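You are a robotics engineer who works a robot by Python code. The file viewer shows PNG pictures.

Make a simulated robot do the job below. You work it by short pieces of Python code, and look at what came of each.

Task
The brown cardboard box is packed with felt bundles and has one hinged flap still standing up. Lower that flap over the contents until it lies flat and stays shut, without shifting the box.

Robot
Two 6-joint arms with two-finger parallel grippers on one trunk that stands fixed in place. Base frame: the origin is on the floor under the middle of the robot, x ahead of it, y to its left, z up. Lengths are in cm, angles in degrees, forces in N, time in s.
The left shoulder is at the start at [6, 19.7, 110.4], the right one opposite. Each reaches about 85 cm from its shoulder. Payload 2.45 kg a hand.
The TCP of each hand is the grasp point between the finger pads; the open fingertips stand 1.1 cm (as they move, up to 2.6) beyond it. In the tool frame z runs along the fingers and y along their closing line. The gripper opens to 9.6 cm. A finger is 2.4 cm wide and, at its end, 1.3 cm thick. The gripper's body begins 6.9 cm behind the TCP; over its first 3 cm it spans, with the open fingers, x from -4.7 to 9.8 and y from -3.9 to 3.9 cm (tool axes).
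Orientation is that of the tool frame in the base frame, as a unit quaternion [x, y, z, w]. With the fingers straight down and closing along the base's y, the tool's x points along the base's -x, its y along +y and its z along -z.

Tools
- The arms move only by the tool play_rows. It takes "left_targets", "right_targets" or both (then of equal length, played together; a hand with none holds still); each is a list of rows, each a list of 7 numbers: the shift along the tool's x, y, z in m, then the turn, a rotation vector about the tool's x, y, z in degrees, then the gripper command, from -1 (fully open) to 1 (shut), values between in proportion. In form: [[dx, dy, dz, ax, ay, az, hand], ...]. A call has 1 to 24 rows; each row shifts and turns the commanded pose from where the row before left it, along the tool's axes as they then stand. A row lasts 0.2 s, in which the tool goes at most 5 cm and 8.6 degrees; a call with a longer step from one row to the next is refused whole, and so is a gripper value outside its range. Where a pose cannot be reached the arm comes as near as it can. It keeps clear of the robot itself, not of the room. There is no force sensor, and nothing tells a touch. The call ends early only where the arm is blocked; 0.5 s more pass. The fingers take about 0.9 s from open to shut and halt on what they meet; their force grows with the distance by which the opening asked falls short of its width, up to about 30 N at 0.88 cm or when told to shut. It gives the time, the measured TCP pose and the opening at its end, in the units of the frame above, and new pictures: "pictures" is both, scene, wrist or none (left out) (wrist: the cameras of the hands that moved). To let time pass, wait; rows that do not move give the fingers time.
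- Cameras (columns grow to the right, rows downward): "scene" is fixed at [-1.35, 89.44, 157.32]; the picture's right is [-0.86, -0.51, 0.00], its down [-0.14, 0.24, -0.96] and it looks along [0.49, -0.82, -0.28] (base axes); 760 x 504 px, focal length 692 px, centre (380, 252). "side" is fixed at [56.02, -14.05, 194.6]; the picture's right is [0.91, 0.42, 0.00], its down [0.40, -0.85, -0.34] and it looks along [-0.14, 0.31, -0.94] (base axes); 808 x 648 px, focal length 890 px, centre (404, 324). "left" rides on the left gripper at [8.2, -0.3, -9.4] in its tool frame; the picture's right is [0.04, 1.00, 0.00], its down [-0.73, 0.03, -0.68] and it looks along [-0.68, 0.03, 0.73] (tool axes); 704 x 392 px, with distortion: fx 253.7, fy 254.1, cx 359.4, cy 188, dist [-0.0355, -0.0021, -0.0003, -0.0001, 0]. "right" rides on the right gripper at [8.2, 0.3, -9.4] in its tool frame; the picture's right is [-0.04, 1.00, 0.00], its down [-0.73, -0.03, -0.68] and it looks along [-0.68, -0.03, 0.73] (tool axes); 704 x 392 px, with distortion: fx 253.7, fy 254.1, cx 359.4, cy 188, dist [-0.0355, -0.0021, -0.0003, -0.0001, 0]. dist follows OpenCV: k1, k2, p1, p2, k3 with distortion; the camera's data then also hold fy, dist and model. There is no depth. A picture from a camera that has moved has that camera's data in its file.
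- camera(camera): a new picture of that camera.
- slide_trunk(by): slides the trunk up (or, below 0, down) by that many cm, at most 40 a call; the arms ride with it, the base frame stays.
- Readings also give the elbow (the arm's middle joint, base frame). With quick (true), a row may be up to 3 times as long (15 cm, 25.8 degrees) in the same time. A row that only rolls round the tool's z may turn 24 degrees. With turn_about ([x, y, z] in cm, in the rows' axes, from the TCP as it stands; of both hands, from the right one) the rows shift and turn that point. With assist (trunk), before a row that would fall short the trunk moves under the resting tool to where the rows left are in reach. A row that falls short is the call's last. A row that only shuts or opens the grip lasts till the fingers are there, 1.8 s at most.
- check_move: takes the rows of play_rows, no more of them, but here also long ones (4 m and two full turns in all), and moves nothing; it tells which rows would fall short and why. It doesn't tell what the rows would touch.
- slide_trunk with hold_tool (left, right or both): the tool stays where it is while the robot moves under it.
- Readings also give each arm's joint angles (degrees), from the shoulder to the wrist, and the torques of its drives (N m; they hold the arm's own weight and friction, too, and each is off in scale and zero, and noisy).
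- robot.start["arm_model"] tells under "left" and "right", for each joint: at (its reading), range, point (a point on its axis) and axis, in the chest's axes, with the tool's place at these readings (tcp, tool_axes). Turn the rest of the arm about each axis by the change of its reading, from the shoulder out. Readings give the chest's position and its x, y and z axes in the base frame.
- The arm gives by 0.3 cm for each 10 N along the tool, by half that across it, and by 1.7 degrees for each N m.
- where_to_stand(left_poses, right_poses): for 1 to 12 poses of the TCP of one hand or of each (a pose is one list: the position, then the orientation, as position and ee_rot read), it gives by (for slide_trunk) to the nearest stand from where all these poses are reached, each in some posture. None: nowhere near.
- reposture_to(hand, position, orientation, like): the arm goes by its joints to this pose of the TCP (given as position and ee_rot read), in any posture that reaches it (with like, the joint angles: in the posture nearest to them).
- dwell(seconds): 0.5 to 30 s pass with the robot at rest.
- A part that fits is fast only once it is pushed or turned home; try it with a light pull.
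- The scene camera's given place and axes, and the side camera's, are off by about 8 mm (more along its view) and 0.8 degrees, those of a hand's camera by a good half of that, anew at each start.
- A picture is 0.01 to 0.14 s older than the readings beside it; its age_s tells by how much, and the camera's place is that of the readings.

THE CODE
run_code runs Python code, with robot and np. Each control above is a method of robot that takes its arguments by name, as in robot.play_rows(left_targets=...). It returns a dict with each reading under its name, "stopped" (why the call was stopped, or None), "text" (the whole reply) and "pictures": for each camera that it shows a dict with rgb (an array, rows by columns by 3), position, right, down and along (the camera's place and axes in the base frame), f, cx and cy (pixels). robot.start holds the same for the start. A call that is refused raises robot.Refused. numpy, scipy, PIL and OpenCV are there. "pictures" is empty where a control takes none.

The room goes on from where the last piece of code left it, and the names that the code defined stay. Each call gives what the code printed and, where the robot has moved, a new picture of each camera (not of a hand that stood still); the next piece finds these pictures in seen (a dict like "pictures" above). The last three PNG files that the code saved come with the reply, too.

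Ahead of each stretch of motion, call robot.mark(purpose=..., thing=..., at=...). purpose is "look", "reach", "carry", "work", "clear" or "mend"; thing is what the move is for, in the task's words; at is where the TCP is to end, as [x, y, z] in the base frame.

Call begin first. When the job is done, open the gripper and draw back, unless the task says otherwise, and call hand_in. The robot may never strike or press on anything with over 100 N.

Request:
begin()

```text
The code runs in /workdir/runs/start0.
t: 0.0
left_position: [39.81, 18.45, 134.83]
left_ee_rot: [0.0, 1.0, 0.0, 0.001]
left_width: 9.56
left_joint angles: [-27.1, 14.2, 0.0, 58.4, -19.8, 115.3, 19.8]
left_joint torques: [-2.73, -6.55, 1.47, -4.68, -0.05, 0.02, 0.0]
left_elbow: [16.45, 25.73, 141.73]
right_position: [41.53, -13.96, 132.07]
right_ee_rot: [-0.001, 1.0, -0.001, 0.0]
right_width: 9.61
right_joint angles: [-30.0, 17.7, 0.0, 61.9, -18.4, 109.7, 25.1]
right_joint torques: [-3.94, -8.8, 0.01, -5.57, 0.11, -0.03, -0.01]
right_elbow: [17.81, -23.81, 141.8]
trunk travel left (down, up): [-57.9, 1.1]
chest position: [0.05, 0.03, 110.19]
chest axes: [[1.0, 0.0, -0.0005], [0.0, 1.0, 0.0], [0.0005, 0.0, 1.0]]
at 0 s; pictures: scene, right, left, side
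```

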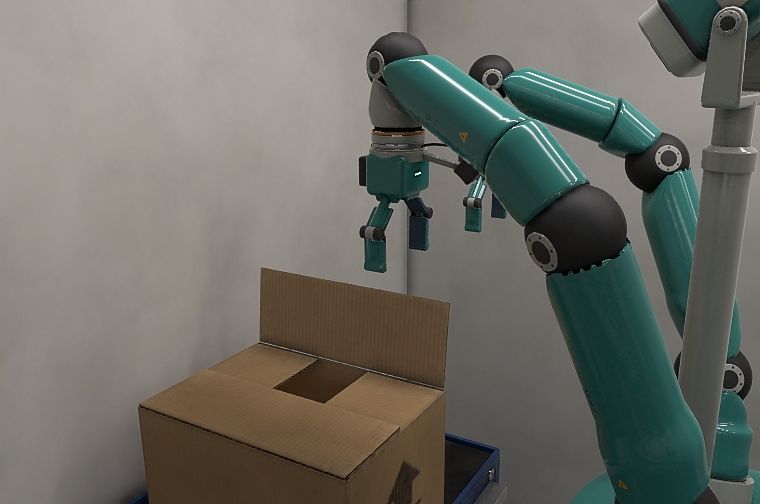

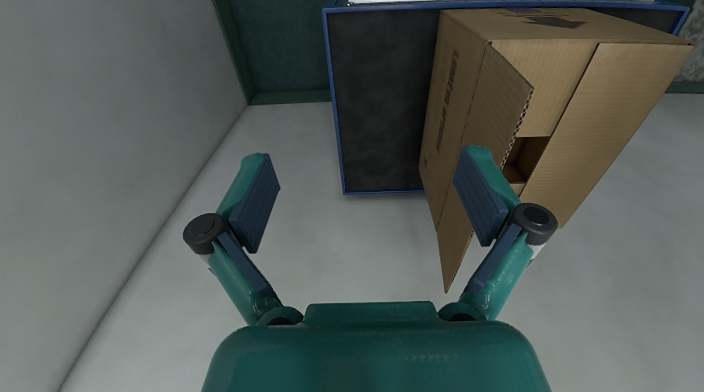

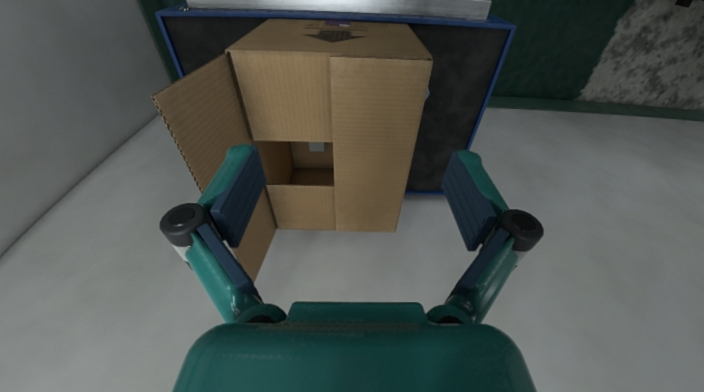

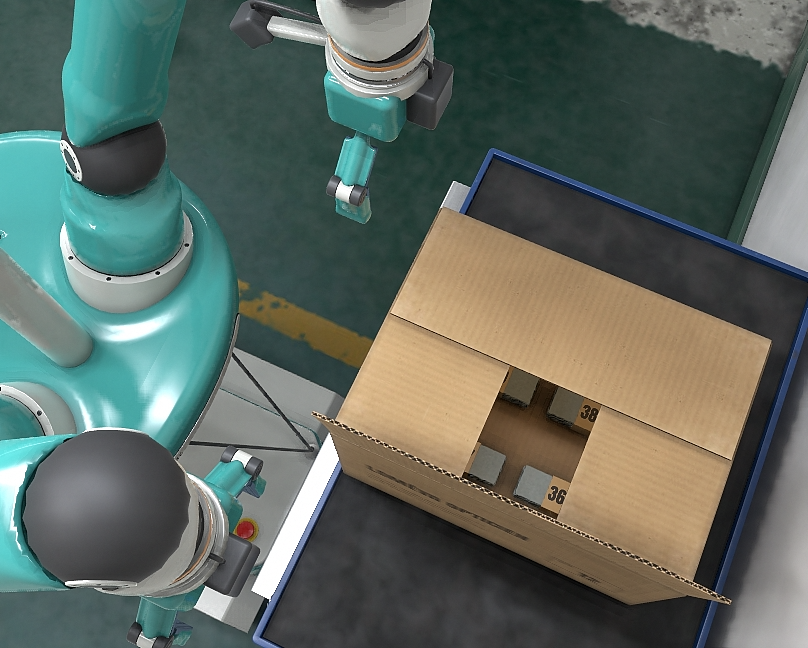

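```python
import numpy as np
from PIL import Image
S=robot.start
print(S.keys())
for k,p in S['pictures'].items():
    print(k,{a:b for a,b in p.items() if a!='rgb'})
    im=Image.fromarray(p['rgb']); im.save(f'/workdir/runs/start0/s_{k}.png')
print(S['arm_model'])
for k in ['scene','side']:
    im=Image.fromarray(S['pictures'][k]['rgb']); im=im.resize((im.width*2,im.height*2),Image.LANCZOS); im.save(f'big_{k}.png')
```

```text
dict_keys(['stopped', 'text', 't', 'left_position', 'left_ee_rot', 'left_width', 'left_joint angles', 'left_joint torques', 'left_elbow', 'right_position', 'right_ee_rot', 'right_width', 'right_joint angles', 'right_joint torques', 'right_elbow', 'trunk travel left (down, up)', 'chest position', 'chest axes', 'pictures', 'arm_model'])
scene {'position': array([ -1.35,  89.44, 157.32]), 'right': array([-0.8585, -0.5128,  0.    ]), 'down': array([-0.1431,  0.2396, -0.9603]), 'along': array([ 0.4924, -0.8244, -0.2791]), 'f': 692.4, 'cx': 380.0, 'cy': 252.0, 'age_s': 0.108}
right {'position': array([ 33.4 , -13.63, 141.44]), 'right': array([0.0392, 0.9992, 0.0014]), 'down': array([ 0.7341, -0.0297,  0.6784]), 'along': array([ 0.6779, -0.0256, -0.7347]), 'f': 253.7, 'cx': 359.4, 'cy': 188.0, 'fy': 254.1, 'dist': array([-0.0355, -0.0021, -0.0003, -0.0001,  0.    ]), 'model': 'radial', 'age_s': 0.027}
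left {'position': array([ 31.77,  18.18, 144.05]), 'right': array([-4.180e-02,  9.991e-01,  6.000e-04]), 'down': array([0.7321, 0.0303, 0.6805]), 'along': array([ 0.6799,  0.0289, -0.7327]), 'f': 253.7, 'cx': 359.4, 'cy': 188.0, 'fy': 254.1, 'dist': array([-0.0355, -0.0021, -0.0003, -0.0001,  0.    ]), 'model': 'radial', 'age_s': 0.032}
side {'position': array([ 56.02, -14.05, 194.6 ]), 'right': array([0.9061, 0.4232, 0.    ]), 'down': array([ 0.3983, -0.8528, -0.3377]), 'along': array([-0.1429,  0.306 , -0.9412]), 'f': 890.2, 'cx': 404.0, 'cy': 324.0, 'age_s': 0.085}
{'left': {'at': [-27.08, 14.23, 0.0, 58.41, -19.77, 115.27, 19.79], 'range': [[-129.0, 129.0], [-84.0, 118.0], [0.0, 0.0], [2.0, 147.0], [-164.0, 164.0], [-115.0, 115.0], [-172.0, 172.0]], 'point': [[5.95, 14.3, -14.7], [5.95, 19.72, 0.15], [8.14, 22.0, 9.68], [16.32, 25.56, 31.64], [23.13, 24.38, 38.58], [39.61, 18.45, 46.92], [39.63, 18.44, 39.92]], 'axis': [[-0.0005, 0.3429, 0.9394], [0.4554, 0.8364, -0.3051], [0.0, 0.0, 0.0], [0.4554, 0.8364, -0.3051], [-0.8496, 0.3059, -0.4297], [0.3386, 0.9409, 0.0004], [-0.0031, 0.0007, 1.0]], 'slides': [False, False, False, False, False, False, False], 'tcp': [39.68, 18.43, 24.76], 'tool_axes': [[-1.0, 0.0, -0.0031], [0.0, 1.0, -0.0007], [0.0031, -0.0007, -1.0]]}, 'right': {'at': [-29.97, 17.72, 0.0, 61.91, -18.36, 109.72, 25.12], 'range': [[-129.0, 129.0], [-84.0, 118.0], [0.0, 0.0], [2.0, 147.0], [-164.0, 164.0], [-115.0, 115.0], [-172.0, 172.0]], 'point': [[5.95, -14.3, -14.7], [5.95, -19.72, 0.15], [8.59, -21.57, 9.66], [17.69, -23.92, 31.43], [24.91, -21.77, 37.68], [41.43, -14.01, 44.24], [41.43, -14.01, 37.24]], 'axis': [[0.0005, 0.3429, -0.9394], [-0.4997, 0.8137, 0.2968], [0.0, 0.0, 0.0], [-0.4997, 0.8137, 0.2968], [0.8519, 0.3999, 0.3381], [-0.425, 0.9052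, 0.0003], [0.0005, 0.0006, -1.0]], 'slides': [False, False, False, False, False, False, False], 'tcp': [41.44, -14.0, 22.08], 'tool_axes': [[-1.0, -0.0006, -0.0005], [-0.0006, 1.0, 0.0006], [0.0005, 0.0006, -1.0]]}}
at 0 s; pictures: s_side.png, big_scene.png, big_side.png
```

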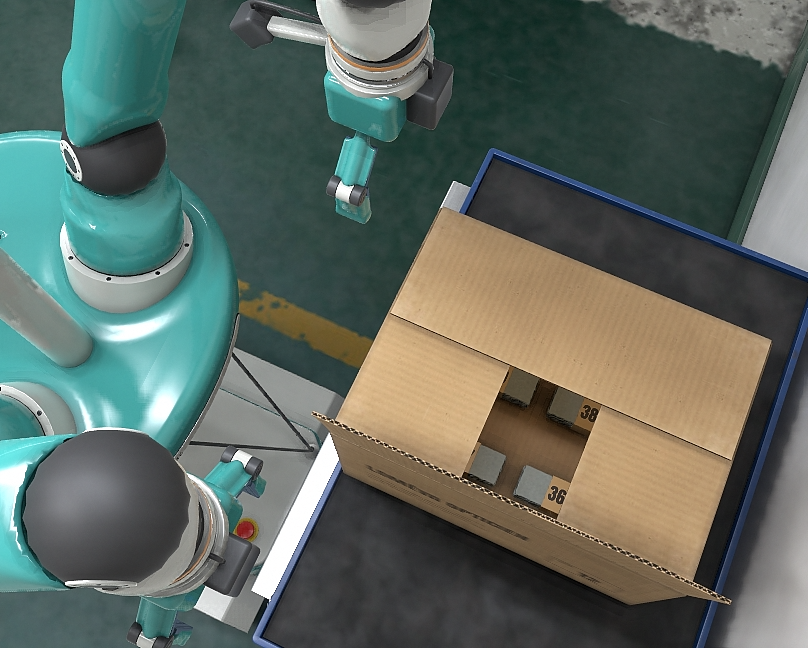

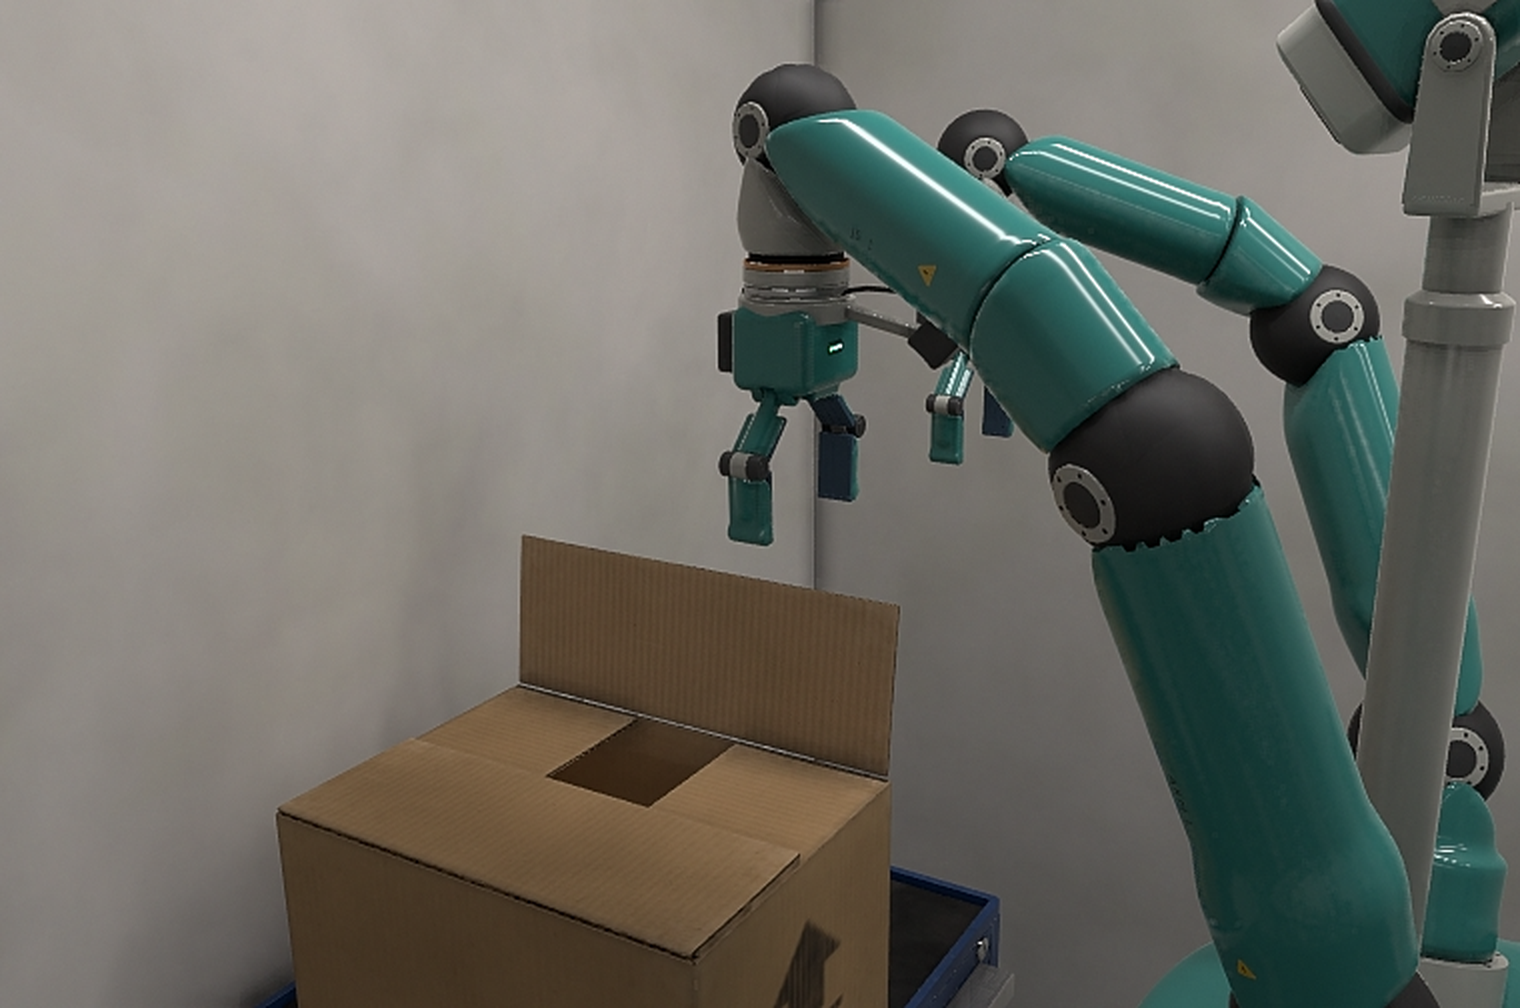

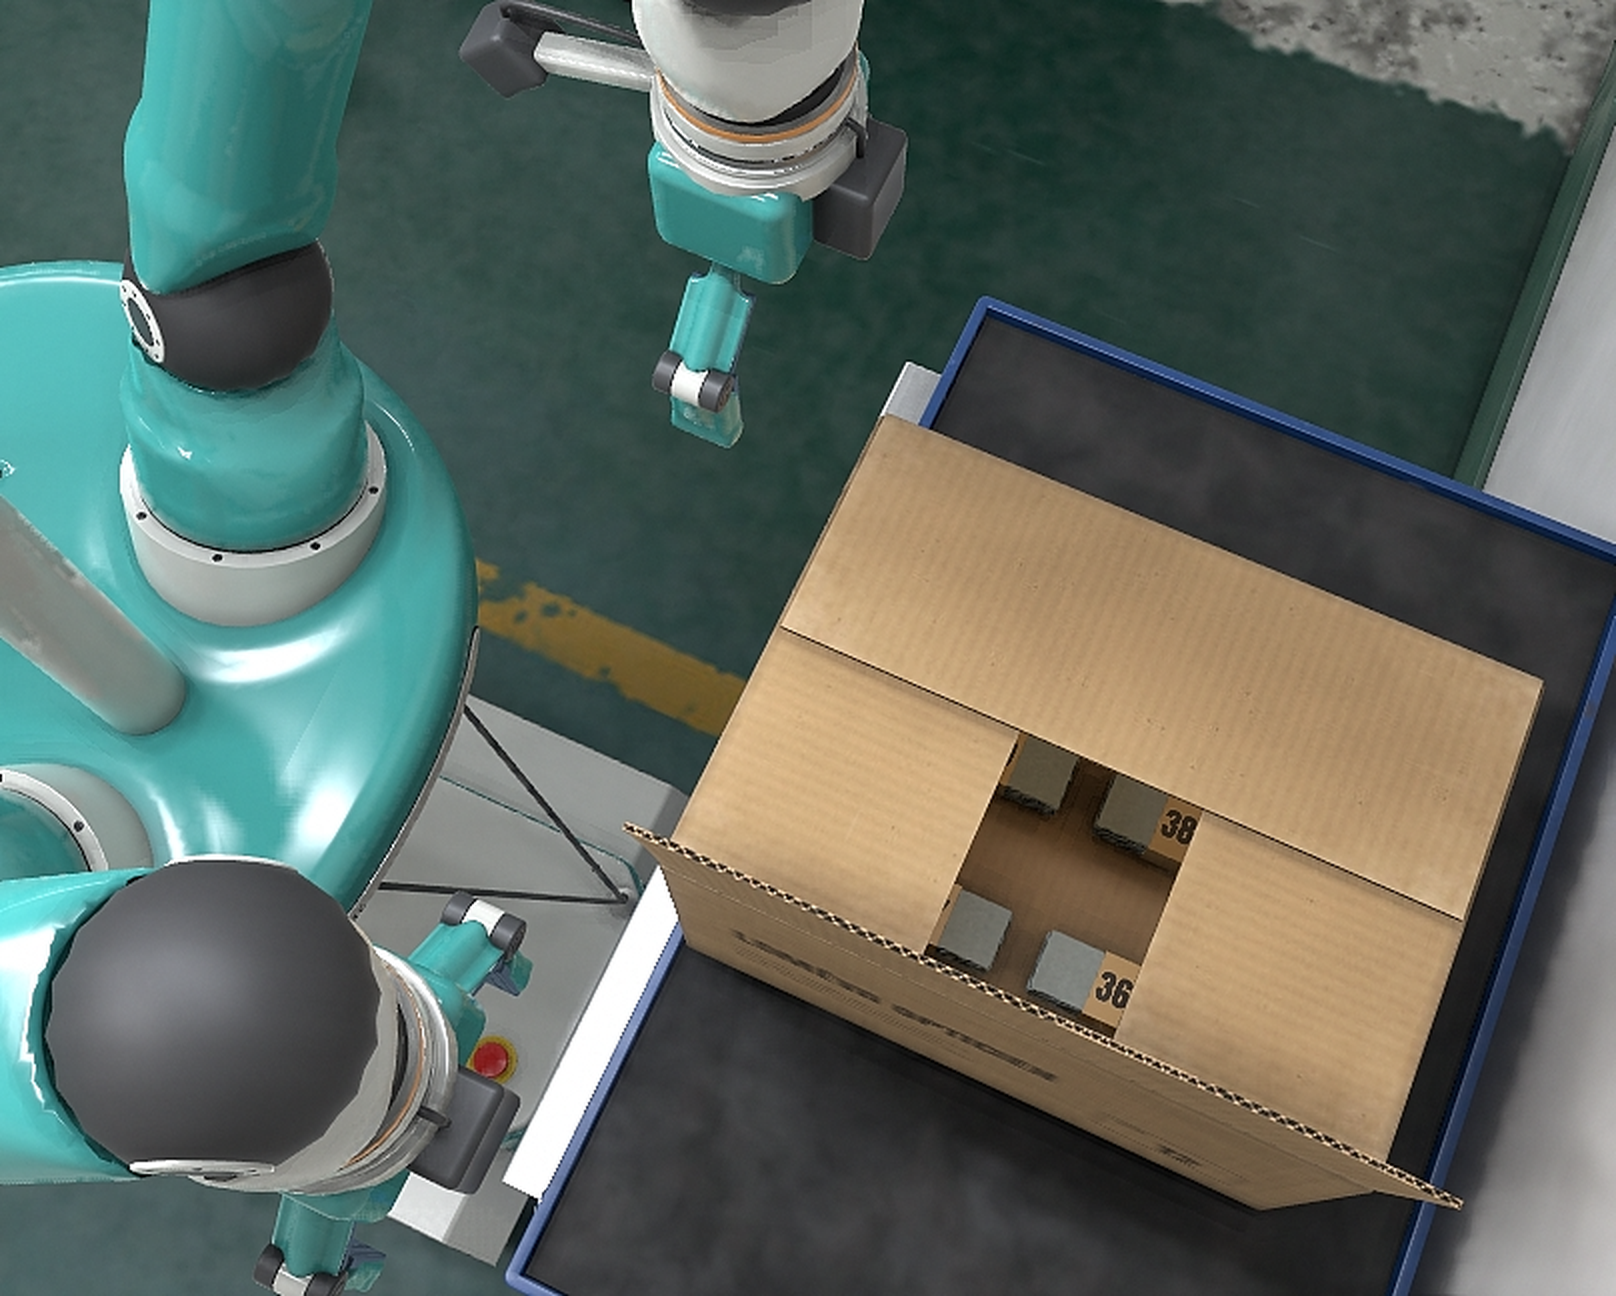

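```python
import cv2
def big(k,box,s,name,P=None):
    P=P or S['pictures']
    im=Image.fromarray(P[k]['rgb']).crop(box); im=im.resize((im.width*s,im.height*s),Image.LANCZOS); im.save(name)
big('left',(130,0,450,300),4,'bl.png')
big('right',(400,0,704,310),4,'br.png')
```

```text
at 0 s; pictures: bl.png, br.png
```

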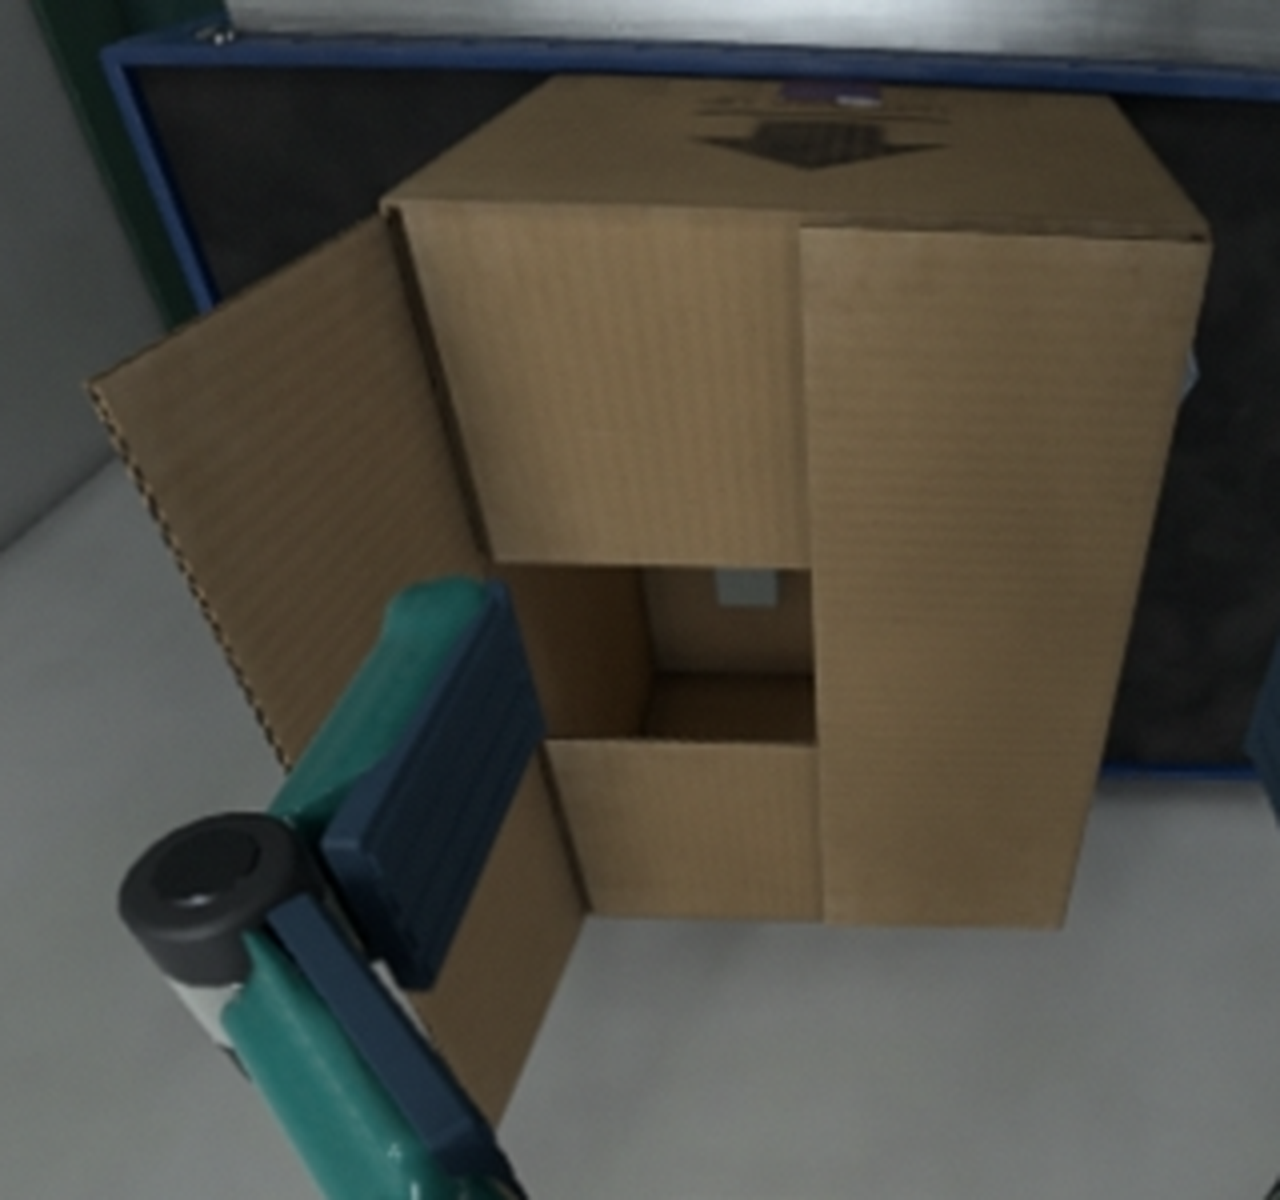

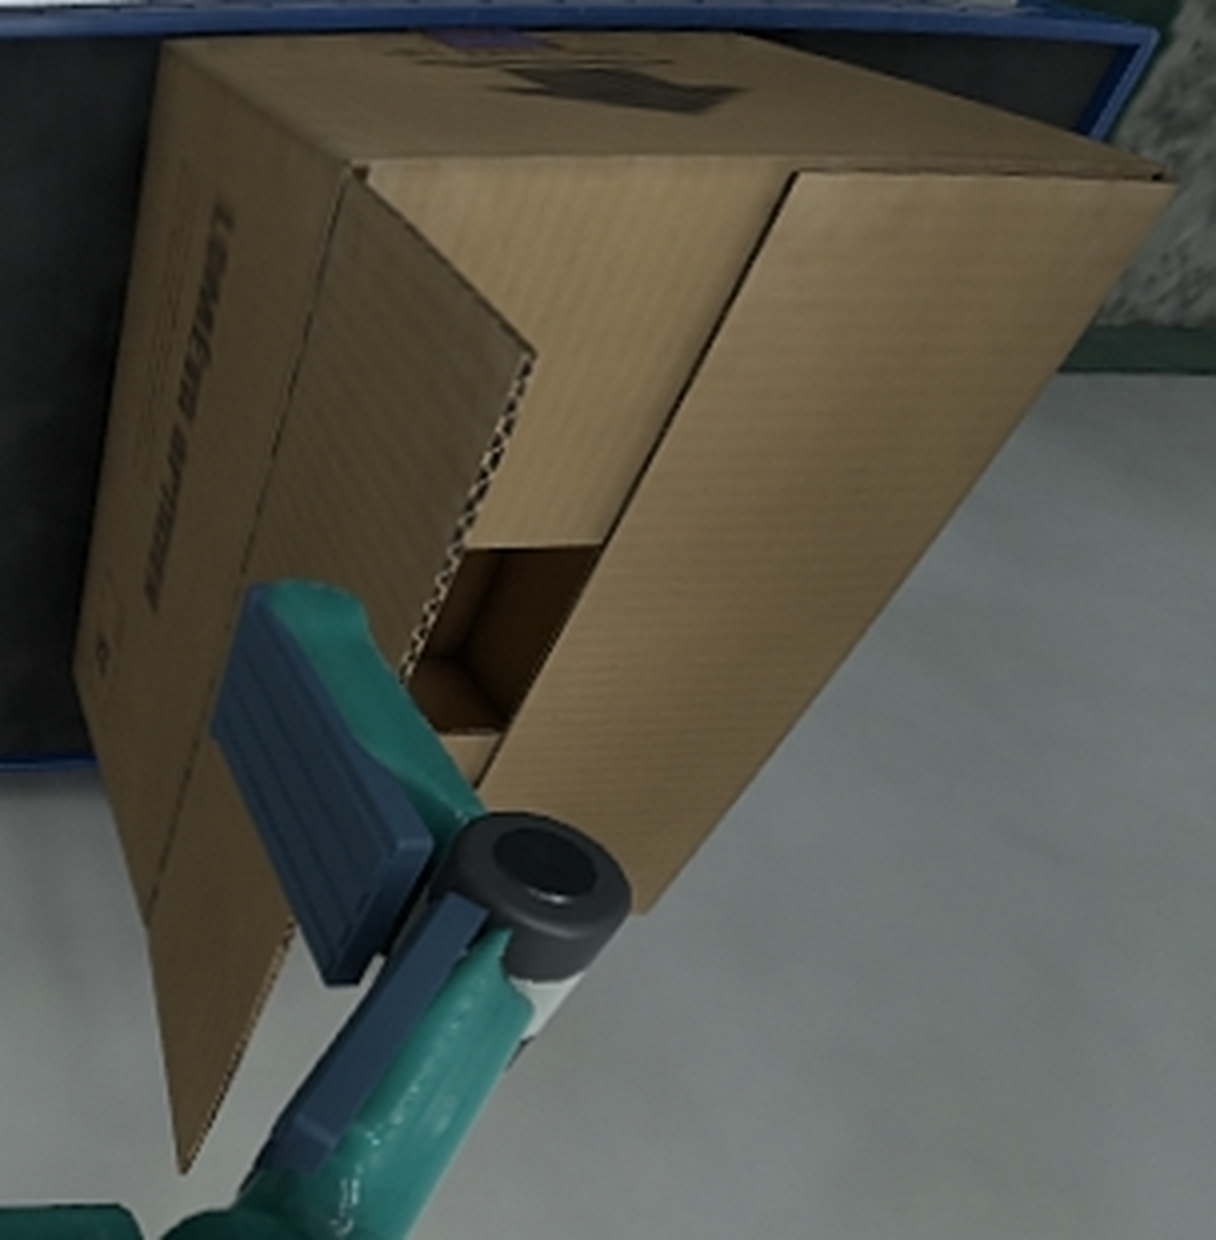

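```python
def ray(p,uv):
    u,v=uv
    if 'dist' in p:
        K=np.array([[p['f'],0,p['cx']],[0,p['fy'],p['cy']],[0,0,1]])
        x,y=cv2.undistortPoints(np.array([[[u,v]]],float),K,np.array(p['dist']))[0,0]
    else:
        x,y=(u-p['cx'])/p['f'],(v-p['cy'])/p['f']
    d=p['right']*x+p['down']*y+p['along']
    return np.array(p['position']),d/np.linalg.norm(d)
def proj(p,X):
    d=np.array(X,float)-p['position']
    x,y,z=d@p['right'],d@p['down'],d@p['along']
    x/=z;y/=z
    if 'dist' in p:
        k=p['dist'];r2=x*x+y*y;s=1+k[0]*r2+k[1]*r2*r2
        return np.array([p['cx']+p['f']*x*s,p['cy']+p['fy']*y*s])
    return np.array([p['cx']+p['f']*x,p['cy']+p['f']*y])
def tri(obs,P=None):
    P=P or S['pictures']
    A=np.zeros((3,3));b=np.zeros(3);R=[]
    for k,uv in obs.items():
        o,d=ray(P[k],uv);M=np.eye(3)-np.outer(d,d);A+=M;b+=M@o;R.append((k,o,M))
    X=np.linalg.solve(A,b)
    return X,{k:round(float(np.linalg.norm(M@(X-o))),2) for k,o,M in R}
h=lambda u,v:(u/2,v/2)
L=lambda u,v:(130+u/4,v/4)
Rr=lambda u,v:(400+u/4,v/4)
obs={
'A':dict(scene=h(899,605),side=h(626,826),left=L(88,385),right=Rr(533,353)),
'B':dict(scene=h(523,535),side=h(1462,1206),right=Rr(184,1174)),
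'C':dict(scene=h(888,779),left=L(388,207),right=Rr(352,168)),
'D':dict(scene=h(520,684),left=L(588,912),right=Rr(148,925)),
'E':dict(scene=h(799,853),side=h(781,627),left=L(802,228),right=Rr(797,173)),
'F':dict(scene=h(415,738),side=h(1463,918),left=L(826,924)),
'G':dict(scene=h(695,957),side=h(887,416),left=L(1210,241),right=Rr(1175,184)),
'H':dict(scene=h(278,809),side=h(1542,682),left=L(1063,928),right=Rr(645,913)),
'bot_r':dict(side=h(686,945),left=L(553,76),right=Rr(163,43)),
'bot_rf':dict(side=h(1260,1210),right=Rr(74,668)),
'hole_n':dict(side=h(1018,733),left=L(812,569),right=Rr(603,544),scene=h(650,806)),
'hole_f':dict(side=h(1204,813),left=L(817,743),scene=h(548,776)),
}
PT={}
for n,o in obs.items():
    X,r=tri(o);PT[n]=X;print(n,X.round(2),r)
    o2={k:v for k,v in o.items() if k in('left','right')}
    if len(o2)==2: print('    wrist only',tri(o2)[0].round(2))
    o2={k:v for k,v in o.items() if k in('scene','side')}
    if len(o2)==2: print('    fixed only',tri(o2)[0].round(2))
```

```text
A [ 41.2   -0.53 121.3 ] {'scene': 1.19, 'side': 0.2, 'left': 0.71, 'right': 0.61}
    wrist only [ 41.51  -0.26 121.95]
    fixed only [ 40.74  -0.76 120.51]
B [ 77.62  -0.35 120.97] {'scene': 0.96, 'side': 0.51, 'right': 0.65}
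    fixed only [ 77.8   -0.65 120.36]
C [ 40.99   1.22 107.42] {'scene': 1.2, 'left': 0.76, 'right': 0.57}
    wrist only [ 41.38   1.34 108.24]
D [ 77.41   1.35 107.66] {'scene': 1.23, 'left': 0.9, 'right': 0.33}
    wrist only [ 78.     1.42 107.98]
E [ 41.13  14.82 107.8 ] {'scene': 1.12, 'side': 0.19, 'left': 0.73, 'right': 0.63}
    wrist only [ 41.51  14.86 108.62]
    fixed only [ 40.62  14.66 107.13]
F [ 77.58  14.78 107.79] {'scene': 1.38, 'side': 0.42, 'left': 1.0}
    fixed only [ 77.43  14.71 107.06]
G [ 41.02  28.38 107.57] {'scene': 1.29, 'side': 0.13, 'left': 0.71, 'right': 0.7}
    wrist only [ 41.44  28.25 108.4 ]
    fixed only [ 40.46  28.27 106.89]
H [ 77.73  28.44 107.74] {'scene': 1.26, 'side': 0.13, 'left': 0.83, 'right': 0.33}
    wrist only [ 78.    28.47 108.25]
    fixed only [ 77.58  28.46 106.88]
bot_r [41.08  0.81 86.48] {'side': 0.26, 'left': 0.24, 'right': 0.2}
    wrist only [41.1   0.95 86.59]
bot_rf [78.29  1.24 84.81] {'side': 0.18, 'right': 0.18}
hole_n [ 54.2   14.63 107.87] {'side': 0.3, 'left': 0.8, 'right': 0.51, 'scene': 1.42}
    wrist only [ 54.53  14.83 108.43]
    fixed only [ 53.86  14.37 107.05]
hole_f [ 64.1   14.46 107.5 ] {'side': 0.52, 'left': 0.92, 'scene': 1.41}
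    fixed only [ 63.85  14.32 106.96]
at 0 s; pictures: none, as the robot has not moved
```

```python
from scipy.optimize import least_squares
from scipy.spatial.transform import Rotation as Rot
cams=['scene','side','left','right']
def adj(p,c):
    q=dict(p);R=Rot.from_rotvec(np.radians(c[3:])).as_matrix()
    q['position']=p['position']+c[:3]
    for a in('right','down','along'):q[a]=R@p[a]
    return q
names=[n for n in obs if not n.startswith('bot')]
def res(x):
    C={k:x[6*i:6*i+6] for i,k in enumerate(cams)}
    X={n:x[24+3*i:27+3*i] for i,n in enumerate(names)}
    r=[]
    for k in cams:
        s=(0.55,0.5) if k in('scene','side') else (0.3,0.28)
        r+=list(C[k][:3]/s[0])+list(C[k][3:]/s[1])
    for n in names:
        for k,uv in obs[n].items():
            r+=list((proj(adj(S['pictures'][k],C[k]),X[n])-(np.array(uv)-0.0))/1.0)
    for a,b in(('A','B'),('C','D'),('E','F'),('G','H'),('E','G')):
        r.append((X[a][2]-X[b][2])/0.08)
    return np.array(r)
x0=np.concatenate([np.zeros(24)]+[PT[n] for n in names])
sol=least_squares(res,x0)
CAL={k:sol.x[6*i:6*i+6] for i,k in enumerate(cams)}
for k in cams:print(k,CAL[k].round(2))
cov=np.linalg.inv(sol.jac.T@sol.jac)
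PB={}
for i,n in enumerate(names):
    PB[n]=sol.x[24+3*i:27+3*i];print(n,PB[n].round(2),np.sqrt(np.diag(cov)[24+3*i:27+3*i]).round(2))
print(sol.cost)
PC={k:adj(S['pictures'][k],CAL[k]) for k in cams}
from PIL import ImageDraw
def overlay(p,pts,box,s,name):
    im=Image.fromarray(p['rgb']).crop(box); im=im.resize((im.width*s,im.height*s),Image.LANCZOS)
    d=ImageDraw.Draw(im)
    for X in pts:
        u,v=(proj(p,X)-box[:2])*s
        d.ellipse([u-2,v-2,u+2,v+2],fill='red')
    im.save(name)
pts=[]
for hd in('left','right'):
    T=np.array(S[hd+'_position'])
    for sy in(-1,1):
        for sx in(-1,1):
            for w in (4.8,6.1):
                pts.append(T+[1.2*sx,w*sy,-1.1])
overlay(PC['scene'],pts,(340,170,530,290),6,'o1.png')
overlay(PC['side'],pts,(300,140,420,250),6,'o2.png')
overlay(PC['side'],pts,(110,430,300,648),5,'o3.png')
```

```text
scene [ 0.67  0.01  0.56  0.14 -0.56  0.25]
side [ 0.08  0.36 -0.14  0.09  0.01 -0.23]
left [-0.19  0.17 -0.18  0.07  0.1   0.  ]
right [-0.03 -0.27  0.06  0.01 -0.15  0.18]
A [ 41.51  -0.24 121.54] [0.22 0.23 0.27]
B [ 7.8090e+01 -1.0000e-01  1.2152e+02] [0.36 0.26 0.28]
C [ 41.39   1.37 107.67] [0.24 0.25 0.36]
D [ 78.32   1.48 107.67] [0.44 0.3  0.36]
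E [ 41.44  15.07 108.08] [0.24 0.24 0.33]
F [ 78.    15.22 108.11] [0.37 0.28 0.33]
G [ 41.32  28.56 108.  ] [0.24 0.27 0.33]
H [ 78.09  28.78 107.98] [0.38 0.29 0.33]
hole_n [ 54.58  14.9  108.11] [0.27 0.25 0.34]
hole_f [ 64.54  14.87 108.02] [0.31 0.26 0.35]
16.782334909773013
at 0 s; pictures: o1.png, o2.png, o3.png
```

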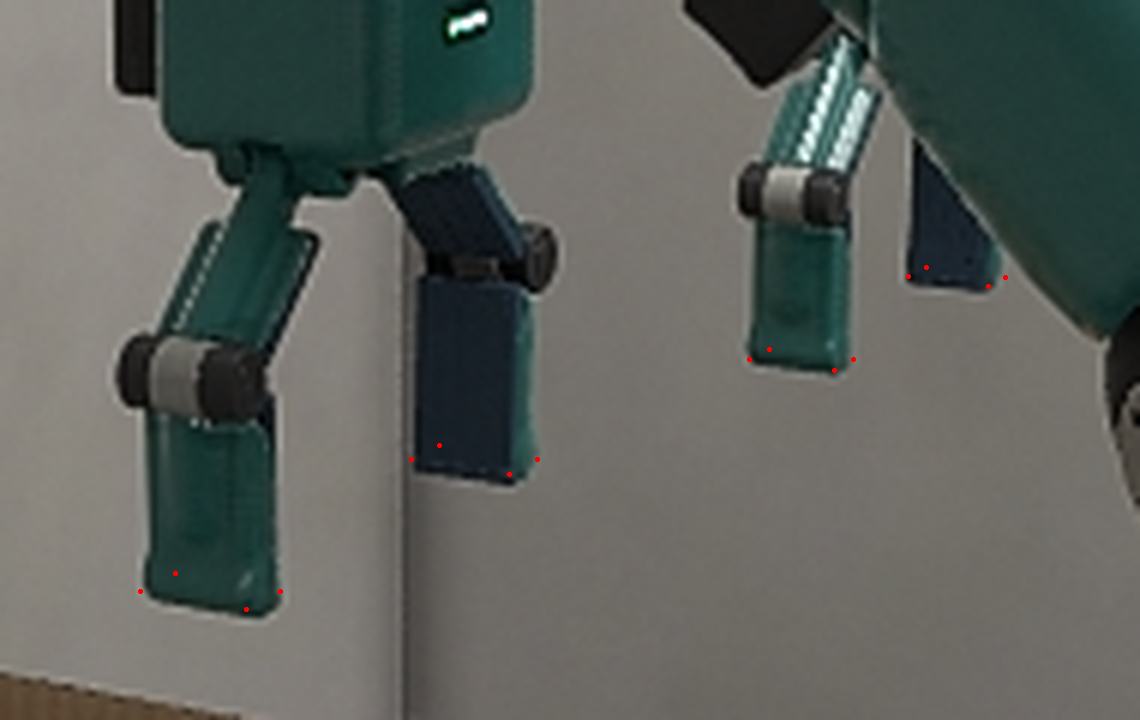

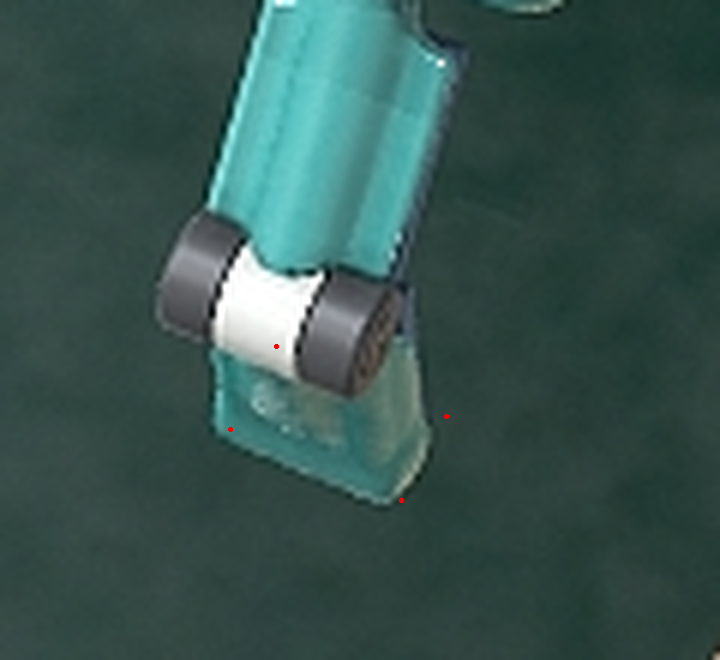

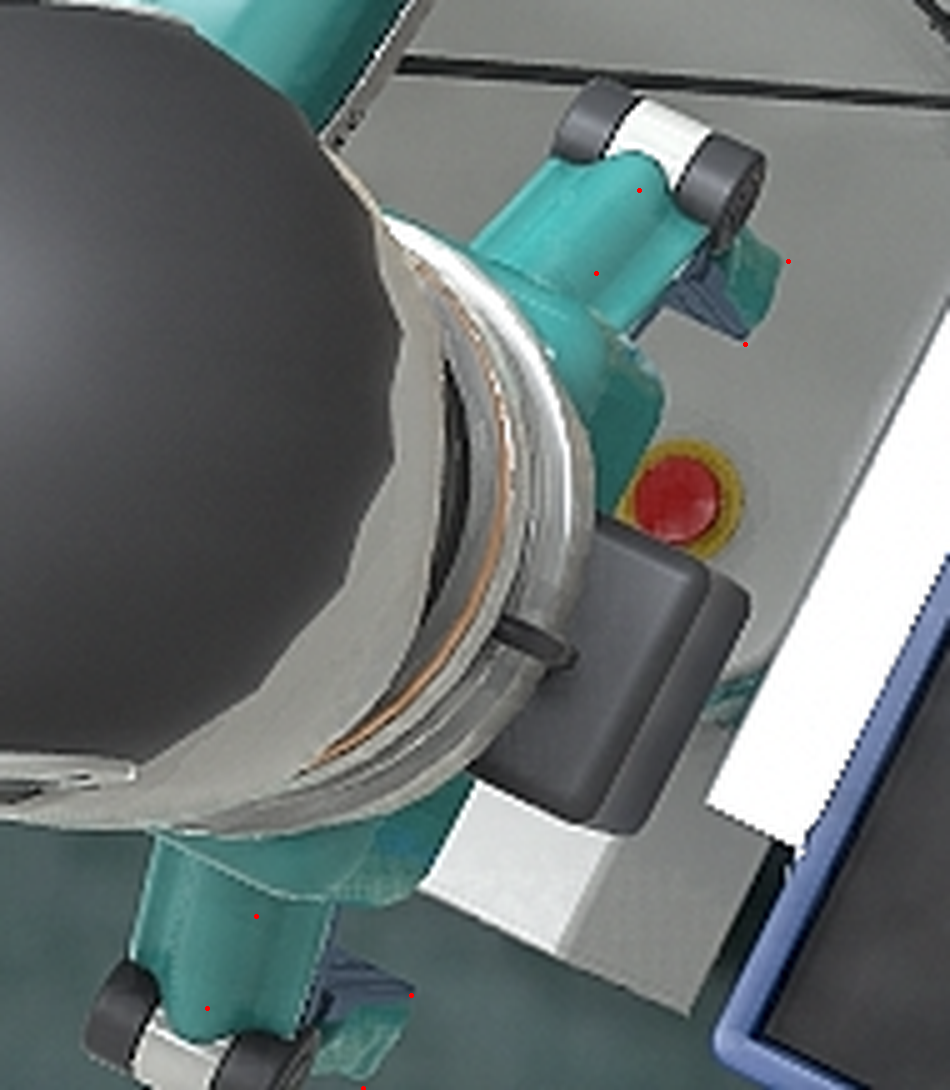

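```python
HY,HZ=1.45,107.9   # hinge (mid thickness)
TH=0.22            # half thickness
XC=58.0
R0=Rot.from_quat([0,1,0,0])
def Rt(t): return Rot.from_euler('x',t,degrees=True)*R0   # fingers lean toward +y
print(Rt(30).as_matrix().round(2))
TIP=2.6
def pose_on_flap(ang,r,tilt,gap=0.0):
    a=np.radians(ang);e=np.array([0,np.cos(a),np.sin(a)]);n=np.array([0,-np.sin(a),np.cos(a)])
    R=Rt(tilt);M=R.as_matrix()
    # rounded fingertip: two corners with 0.4 radius
    cs=[M@np.array([0,s*0.9,TIP-0.4]) for s in(-1,1)]
    sup=min(c@n for c in cs)-0.4
    tipc=M@np.array([0,0,TIP])
    P=np.array([XC,HY,HZ])+e*(r-tipc@e)+n*(TH+gap-sup)
    return P,R
def to_rows(start,poses,grips):
    p,R=start;rows=[]
    for (q,Q),g in zip(poses,grips):
        d=R.inv().apply(q-p)/100;w=np.degrees((R.inv()*Q).as_rotvec())
        rows.append([*map(float,d),*map(float,w),float(g)]);p,R=q,Q
    return rows
def interp(a,b,ss):
    w=(a[1].inv()*b[1]).as_rotvec()
    return [(a[0]+(b[0]-a[0])*s,a[1]*Rot.from_rotvec(w*s)) for s in ss]
def ease(n):
    t=np.arange(1,n+1)/n;return (1-np.cos(np.pi*t))/2
cur=(np.array(S['right_position']),Rot.from_quat(S['right_ee_rot']))
pre=pose_on_flap(96.6,11.0,35,gap=1.5)
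app=interp(cur,pre,ease(9))
arc=[pose_on_flap(a,11.0,10+25*a/96.6) for a in np.linspace(96.6,0,13)]
for p,R in app+arc:print(p.round(1))
rows=to_rows(cur,app+arc,[1]*22)
print(robot.check_move(right_targets=rows)['text'])
```

```text
[[-1.    0.    0.  ]
 [ 0.    0.87  0.5 ]
 [ 0.    0.5  -0.87]]
[ 42.  -13.7 131.7]
[ 43.5 -12.8 130.7]
[ 45.6 -11.5 129.2]
[ 48.3  -9.8 127.3]
[ 51.2  -8.1 125.4]
[ 53.9  -6.5 123.5]
[ 56.1  -5.2 122. ]
[ 57.5  -4.3 121. ]
[ 58.   -4.  120.6]
[ 58.   -2.5 120.8]
[ 58.   -0.8 121.1]
[ 58.    0.9 121.2]
[ 58.    2.6 121. ]
[ 58.    4.3 120.5]
[ 58.    5.8 119.8]
[ 58.    7.3 118.9]
[ 58.    8.6 117.9]
[ 58.    9.7 116.6]
[ 58.   10.6 115.2]
[ 58.   11.3 113.7]
[ 58.   11.8 112.3]
[ 58.   12.  110.8]
right hand would fall short: row 17, 20, 22 (row 17: the arm is stretched; short by 0.9 cm and 1.0 degrees; no clear posture reaches the last pose from here; it does with the tool turned by [11.0, -10.0, -2.0] degrees about the base axes; with assist the robot looks for a place from which the rows are in reach)
at 0 s; pictures: scene, side
```

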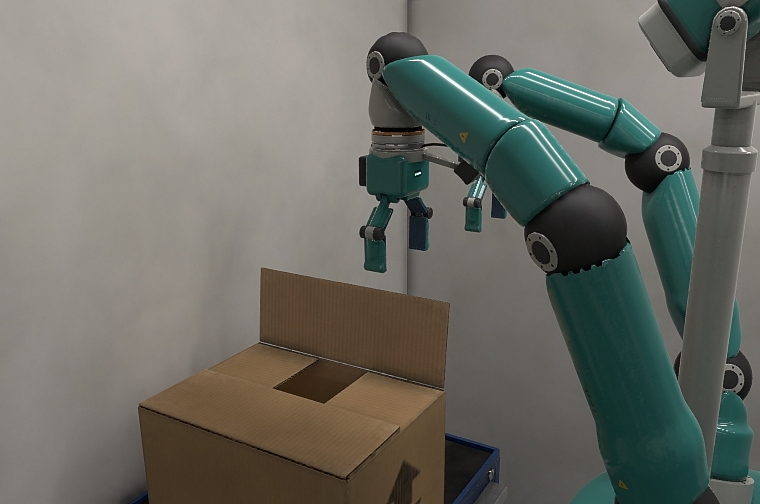

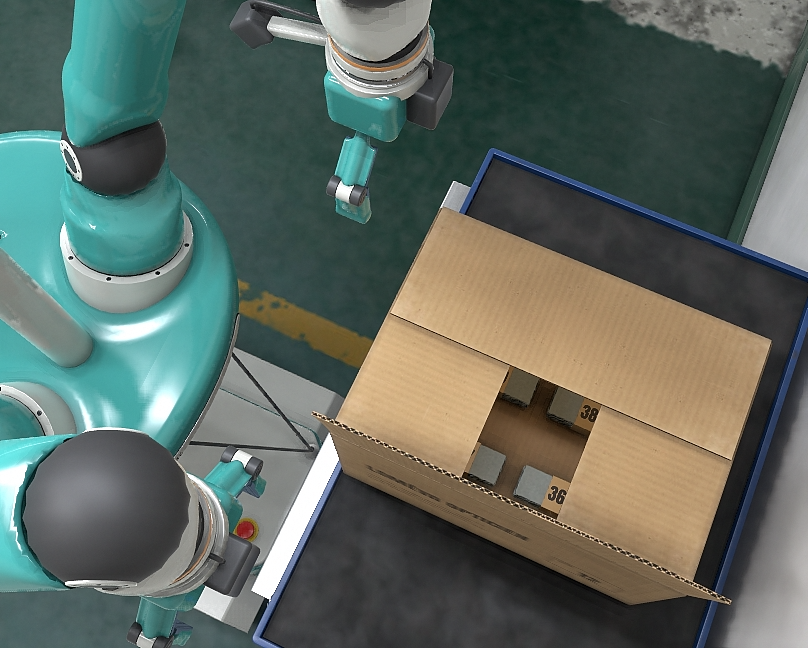

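```python
XC=54.5
tl=lambda a:25+10*a/96.6
pre=pose_on_flap(96.6,11.0,35,gap=1.5)
app=interp(cur,pre,ease(9))
arc=[pose_on_flap(a,11.0,tl(a)) for a in np.linspace(96.6,-8,14)]
rows=to_rows(cur,app+arc,[1]*23)
print(np.abs(np.array(rows)).max(0))
print(robot.check_move(right_targets=rows)['text'])
for p,R in arc: print(p.round(1), np.linalg.norm(p-22.2*R.as_matrix()[:,2]-[6,-19.7,110.4]).round(1))
```

```text
[2.25395342e-02 1.51516389e-02 2.35102178e-02 6.09758277e+00
 6.07830485e-03 1.92779201e-02 1.00000000e+00]
every row is in reach
[ 54.5  -2.5 120.8] 56.5
[ 54.5  -0.9 121.1] 56.9
[ 54.5   0.8 121.1] 57.2
[ 54.5   2.5 120.9] 57.5
[ 54.5   4.1 120.4] 57.7
[ 54.5   5.7 119.6] 57.9
[ 54.5   7.1 118.7] 57.9
[ 54.5   8.3 117.6] 57.9
[ 54.5   9.4 116.3] 57.8
[ 54.5  10.2 115. ] 57.7
[ 54.5  10.7 113.7] 57.5
[ 54.5  11.1 112.3] 57.3
[ 54.5  11.4 110.9] 57.0
[ 54.5  11.4 109.5] 56.7
at 0 s; pictures: scene, side
```

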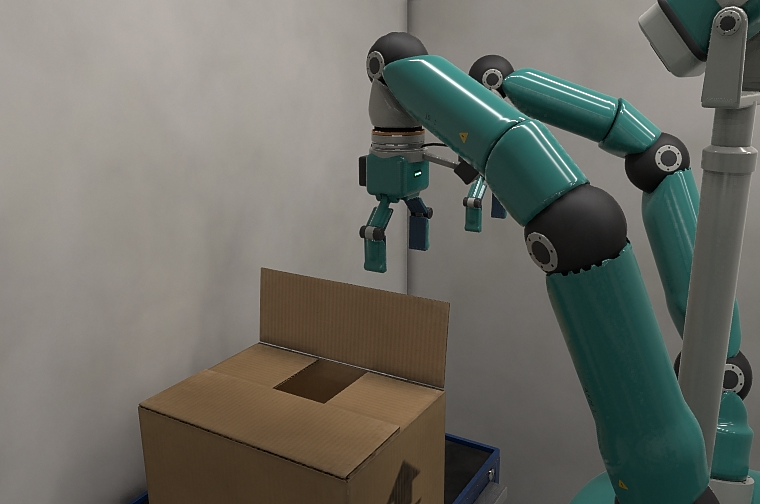

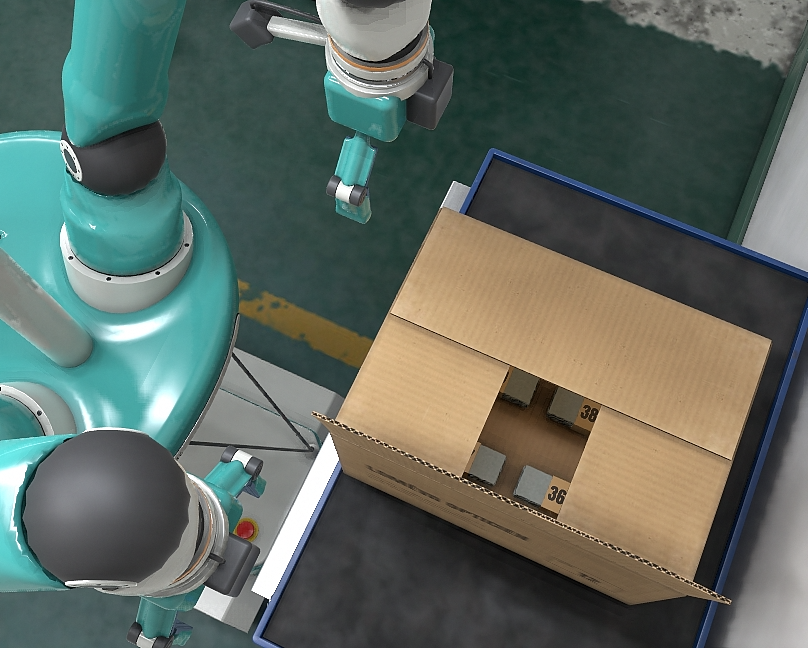

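```python
robot.mark(purpose='reach',thing='standing flap of the cardboard box',at=[float(v) for v in pre[0].round(1)])
r=robot.play_rows(right_targets=to_rows(cur,app,[1]*9))
cur=app[-1]
print(r['text']);print(cur[0],cur[1].as_quat())
```

```text
t: 2.9
left_position: [39.81, 18.48, 134.79]
left_ee_rot: [0.0, 1.0, 0.0, 0.001]
left_width: 9.56
left_joint angles: [-27.0, 14.2, 0.0, 58.5, -19.8, 115.2, 19.8]
left_joint torques: [-2.71, -6.8, 1.43, -4.59, -0.08, 0.02, -0.02]
left_elbow: [16.45, 25.73, 141.73]
right_position: [54.54, -3.98, 120.86]
right_ee_rot: [0.0, 0.954, 0.301, 0.003]
right_width: 0.0
right_joint angles: [-14.8, 33.2, 0.0, 63.9, 14.6, 79.2, 12.5]
right_joint torques: [-6.2, -14.32, 0.15, -6.55, 0.85, -0.09, 0.01]
right_elbow: [26.89, -23.62, 136.82]
right joints allow a turn about the tool's z of: [160.0, -180.0]
trunk travel left (down, up): [-57.9, 1.1]
chest position: [0.06, 0.03, 110.19]
chest axes: [[1.0, 0.0, -0.0005], [0.0, 1.0, 0.0], [0.0005, 0.0, 1.0]]
[ 54.5         -4.00900584 120.64410186] [ 3.25260652e-19  9.53716951e-01  3.00705800e-01 -7.79270311e-20]
at 3 s; pictures: scene, right, side
```

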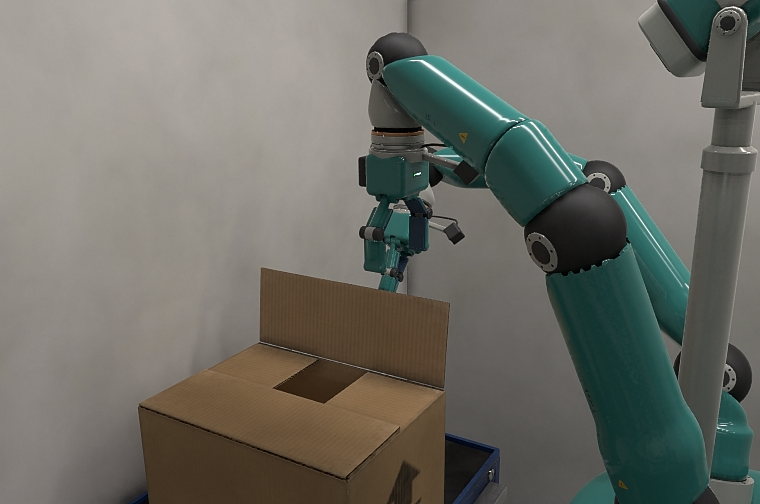

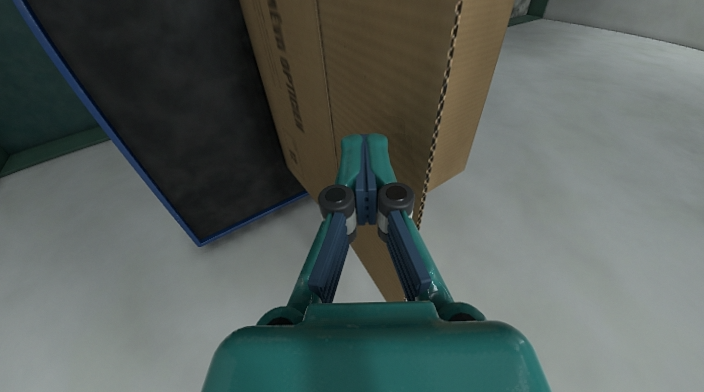

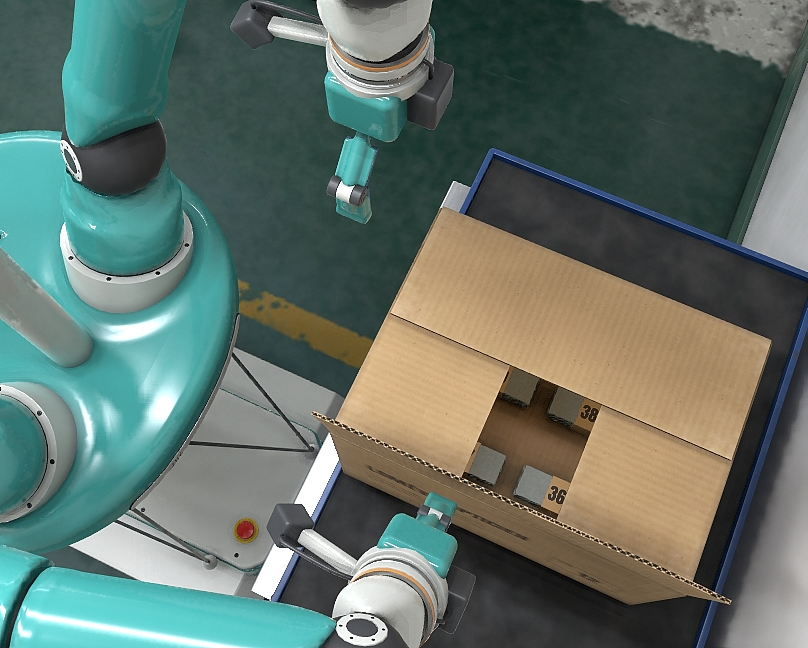

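```python
def tip_from(p,pos,quat,uv):
    o,d=ray(p,uv);R=Rot.from_quat(quat)
    o=R.inv().apply(o-np.array(pos));d=R.inv().apply(d)
    return o+d*(1.2-o[0])/d[0]
print('open',tip_from(S['pictures']['right'],S['right_position'],S['right_ee_rot'],(468,145.5)))
print('shut',tip_from(seen['right'],r['right_position'],r['right_ee_rot'],(364.5,134.5)))
def cal_hand(p,quat):
    # carry the fitted offset along with the tool
    D=Rot.from_quat(quat)*Rot.from_quat(S['right_ee_rot']).inv()
    return adj(p,np.concatenate([D.apply(CAL['right'][:3]),D.apply(CAL['right'][3:])]))
pr=cal_hand(seen['right'],r['right_ee_rot'])
pts=[PB[a]+(PB[b]-PB[a])*s for a,b in(('A','B'),('C','D'),('G','H')) for s in np.linspace(0.2,1,12)]
overlay(pr,pts,(250,0,530,310),4,'o1.png')
T=np.array(r['right_position']);M=Rot.from_quat(r['right_ee_rot']).as_matrix()
overlay(adj(seen['side'],CAL['side']),[T+M@[sx*1.2,sy*1.3,2.6] for sx in(-1,1) for sy in (-1,1)],(390,450,490,550),8,'o2.png')
```

```text
open [1.2        5.30717467 0.89809473]
shut [1.2        0.27808754 2.12750337]
at 3 s; pictures: o1.png, o2.png
```

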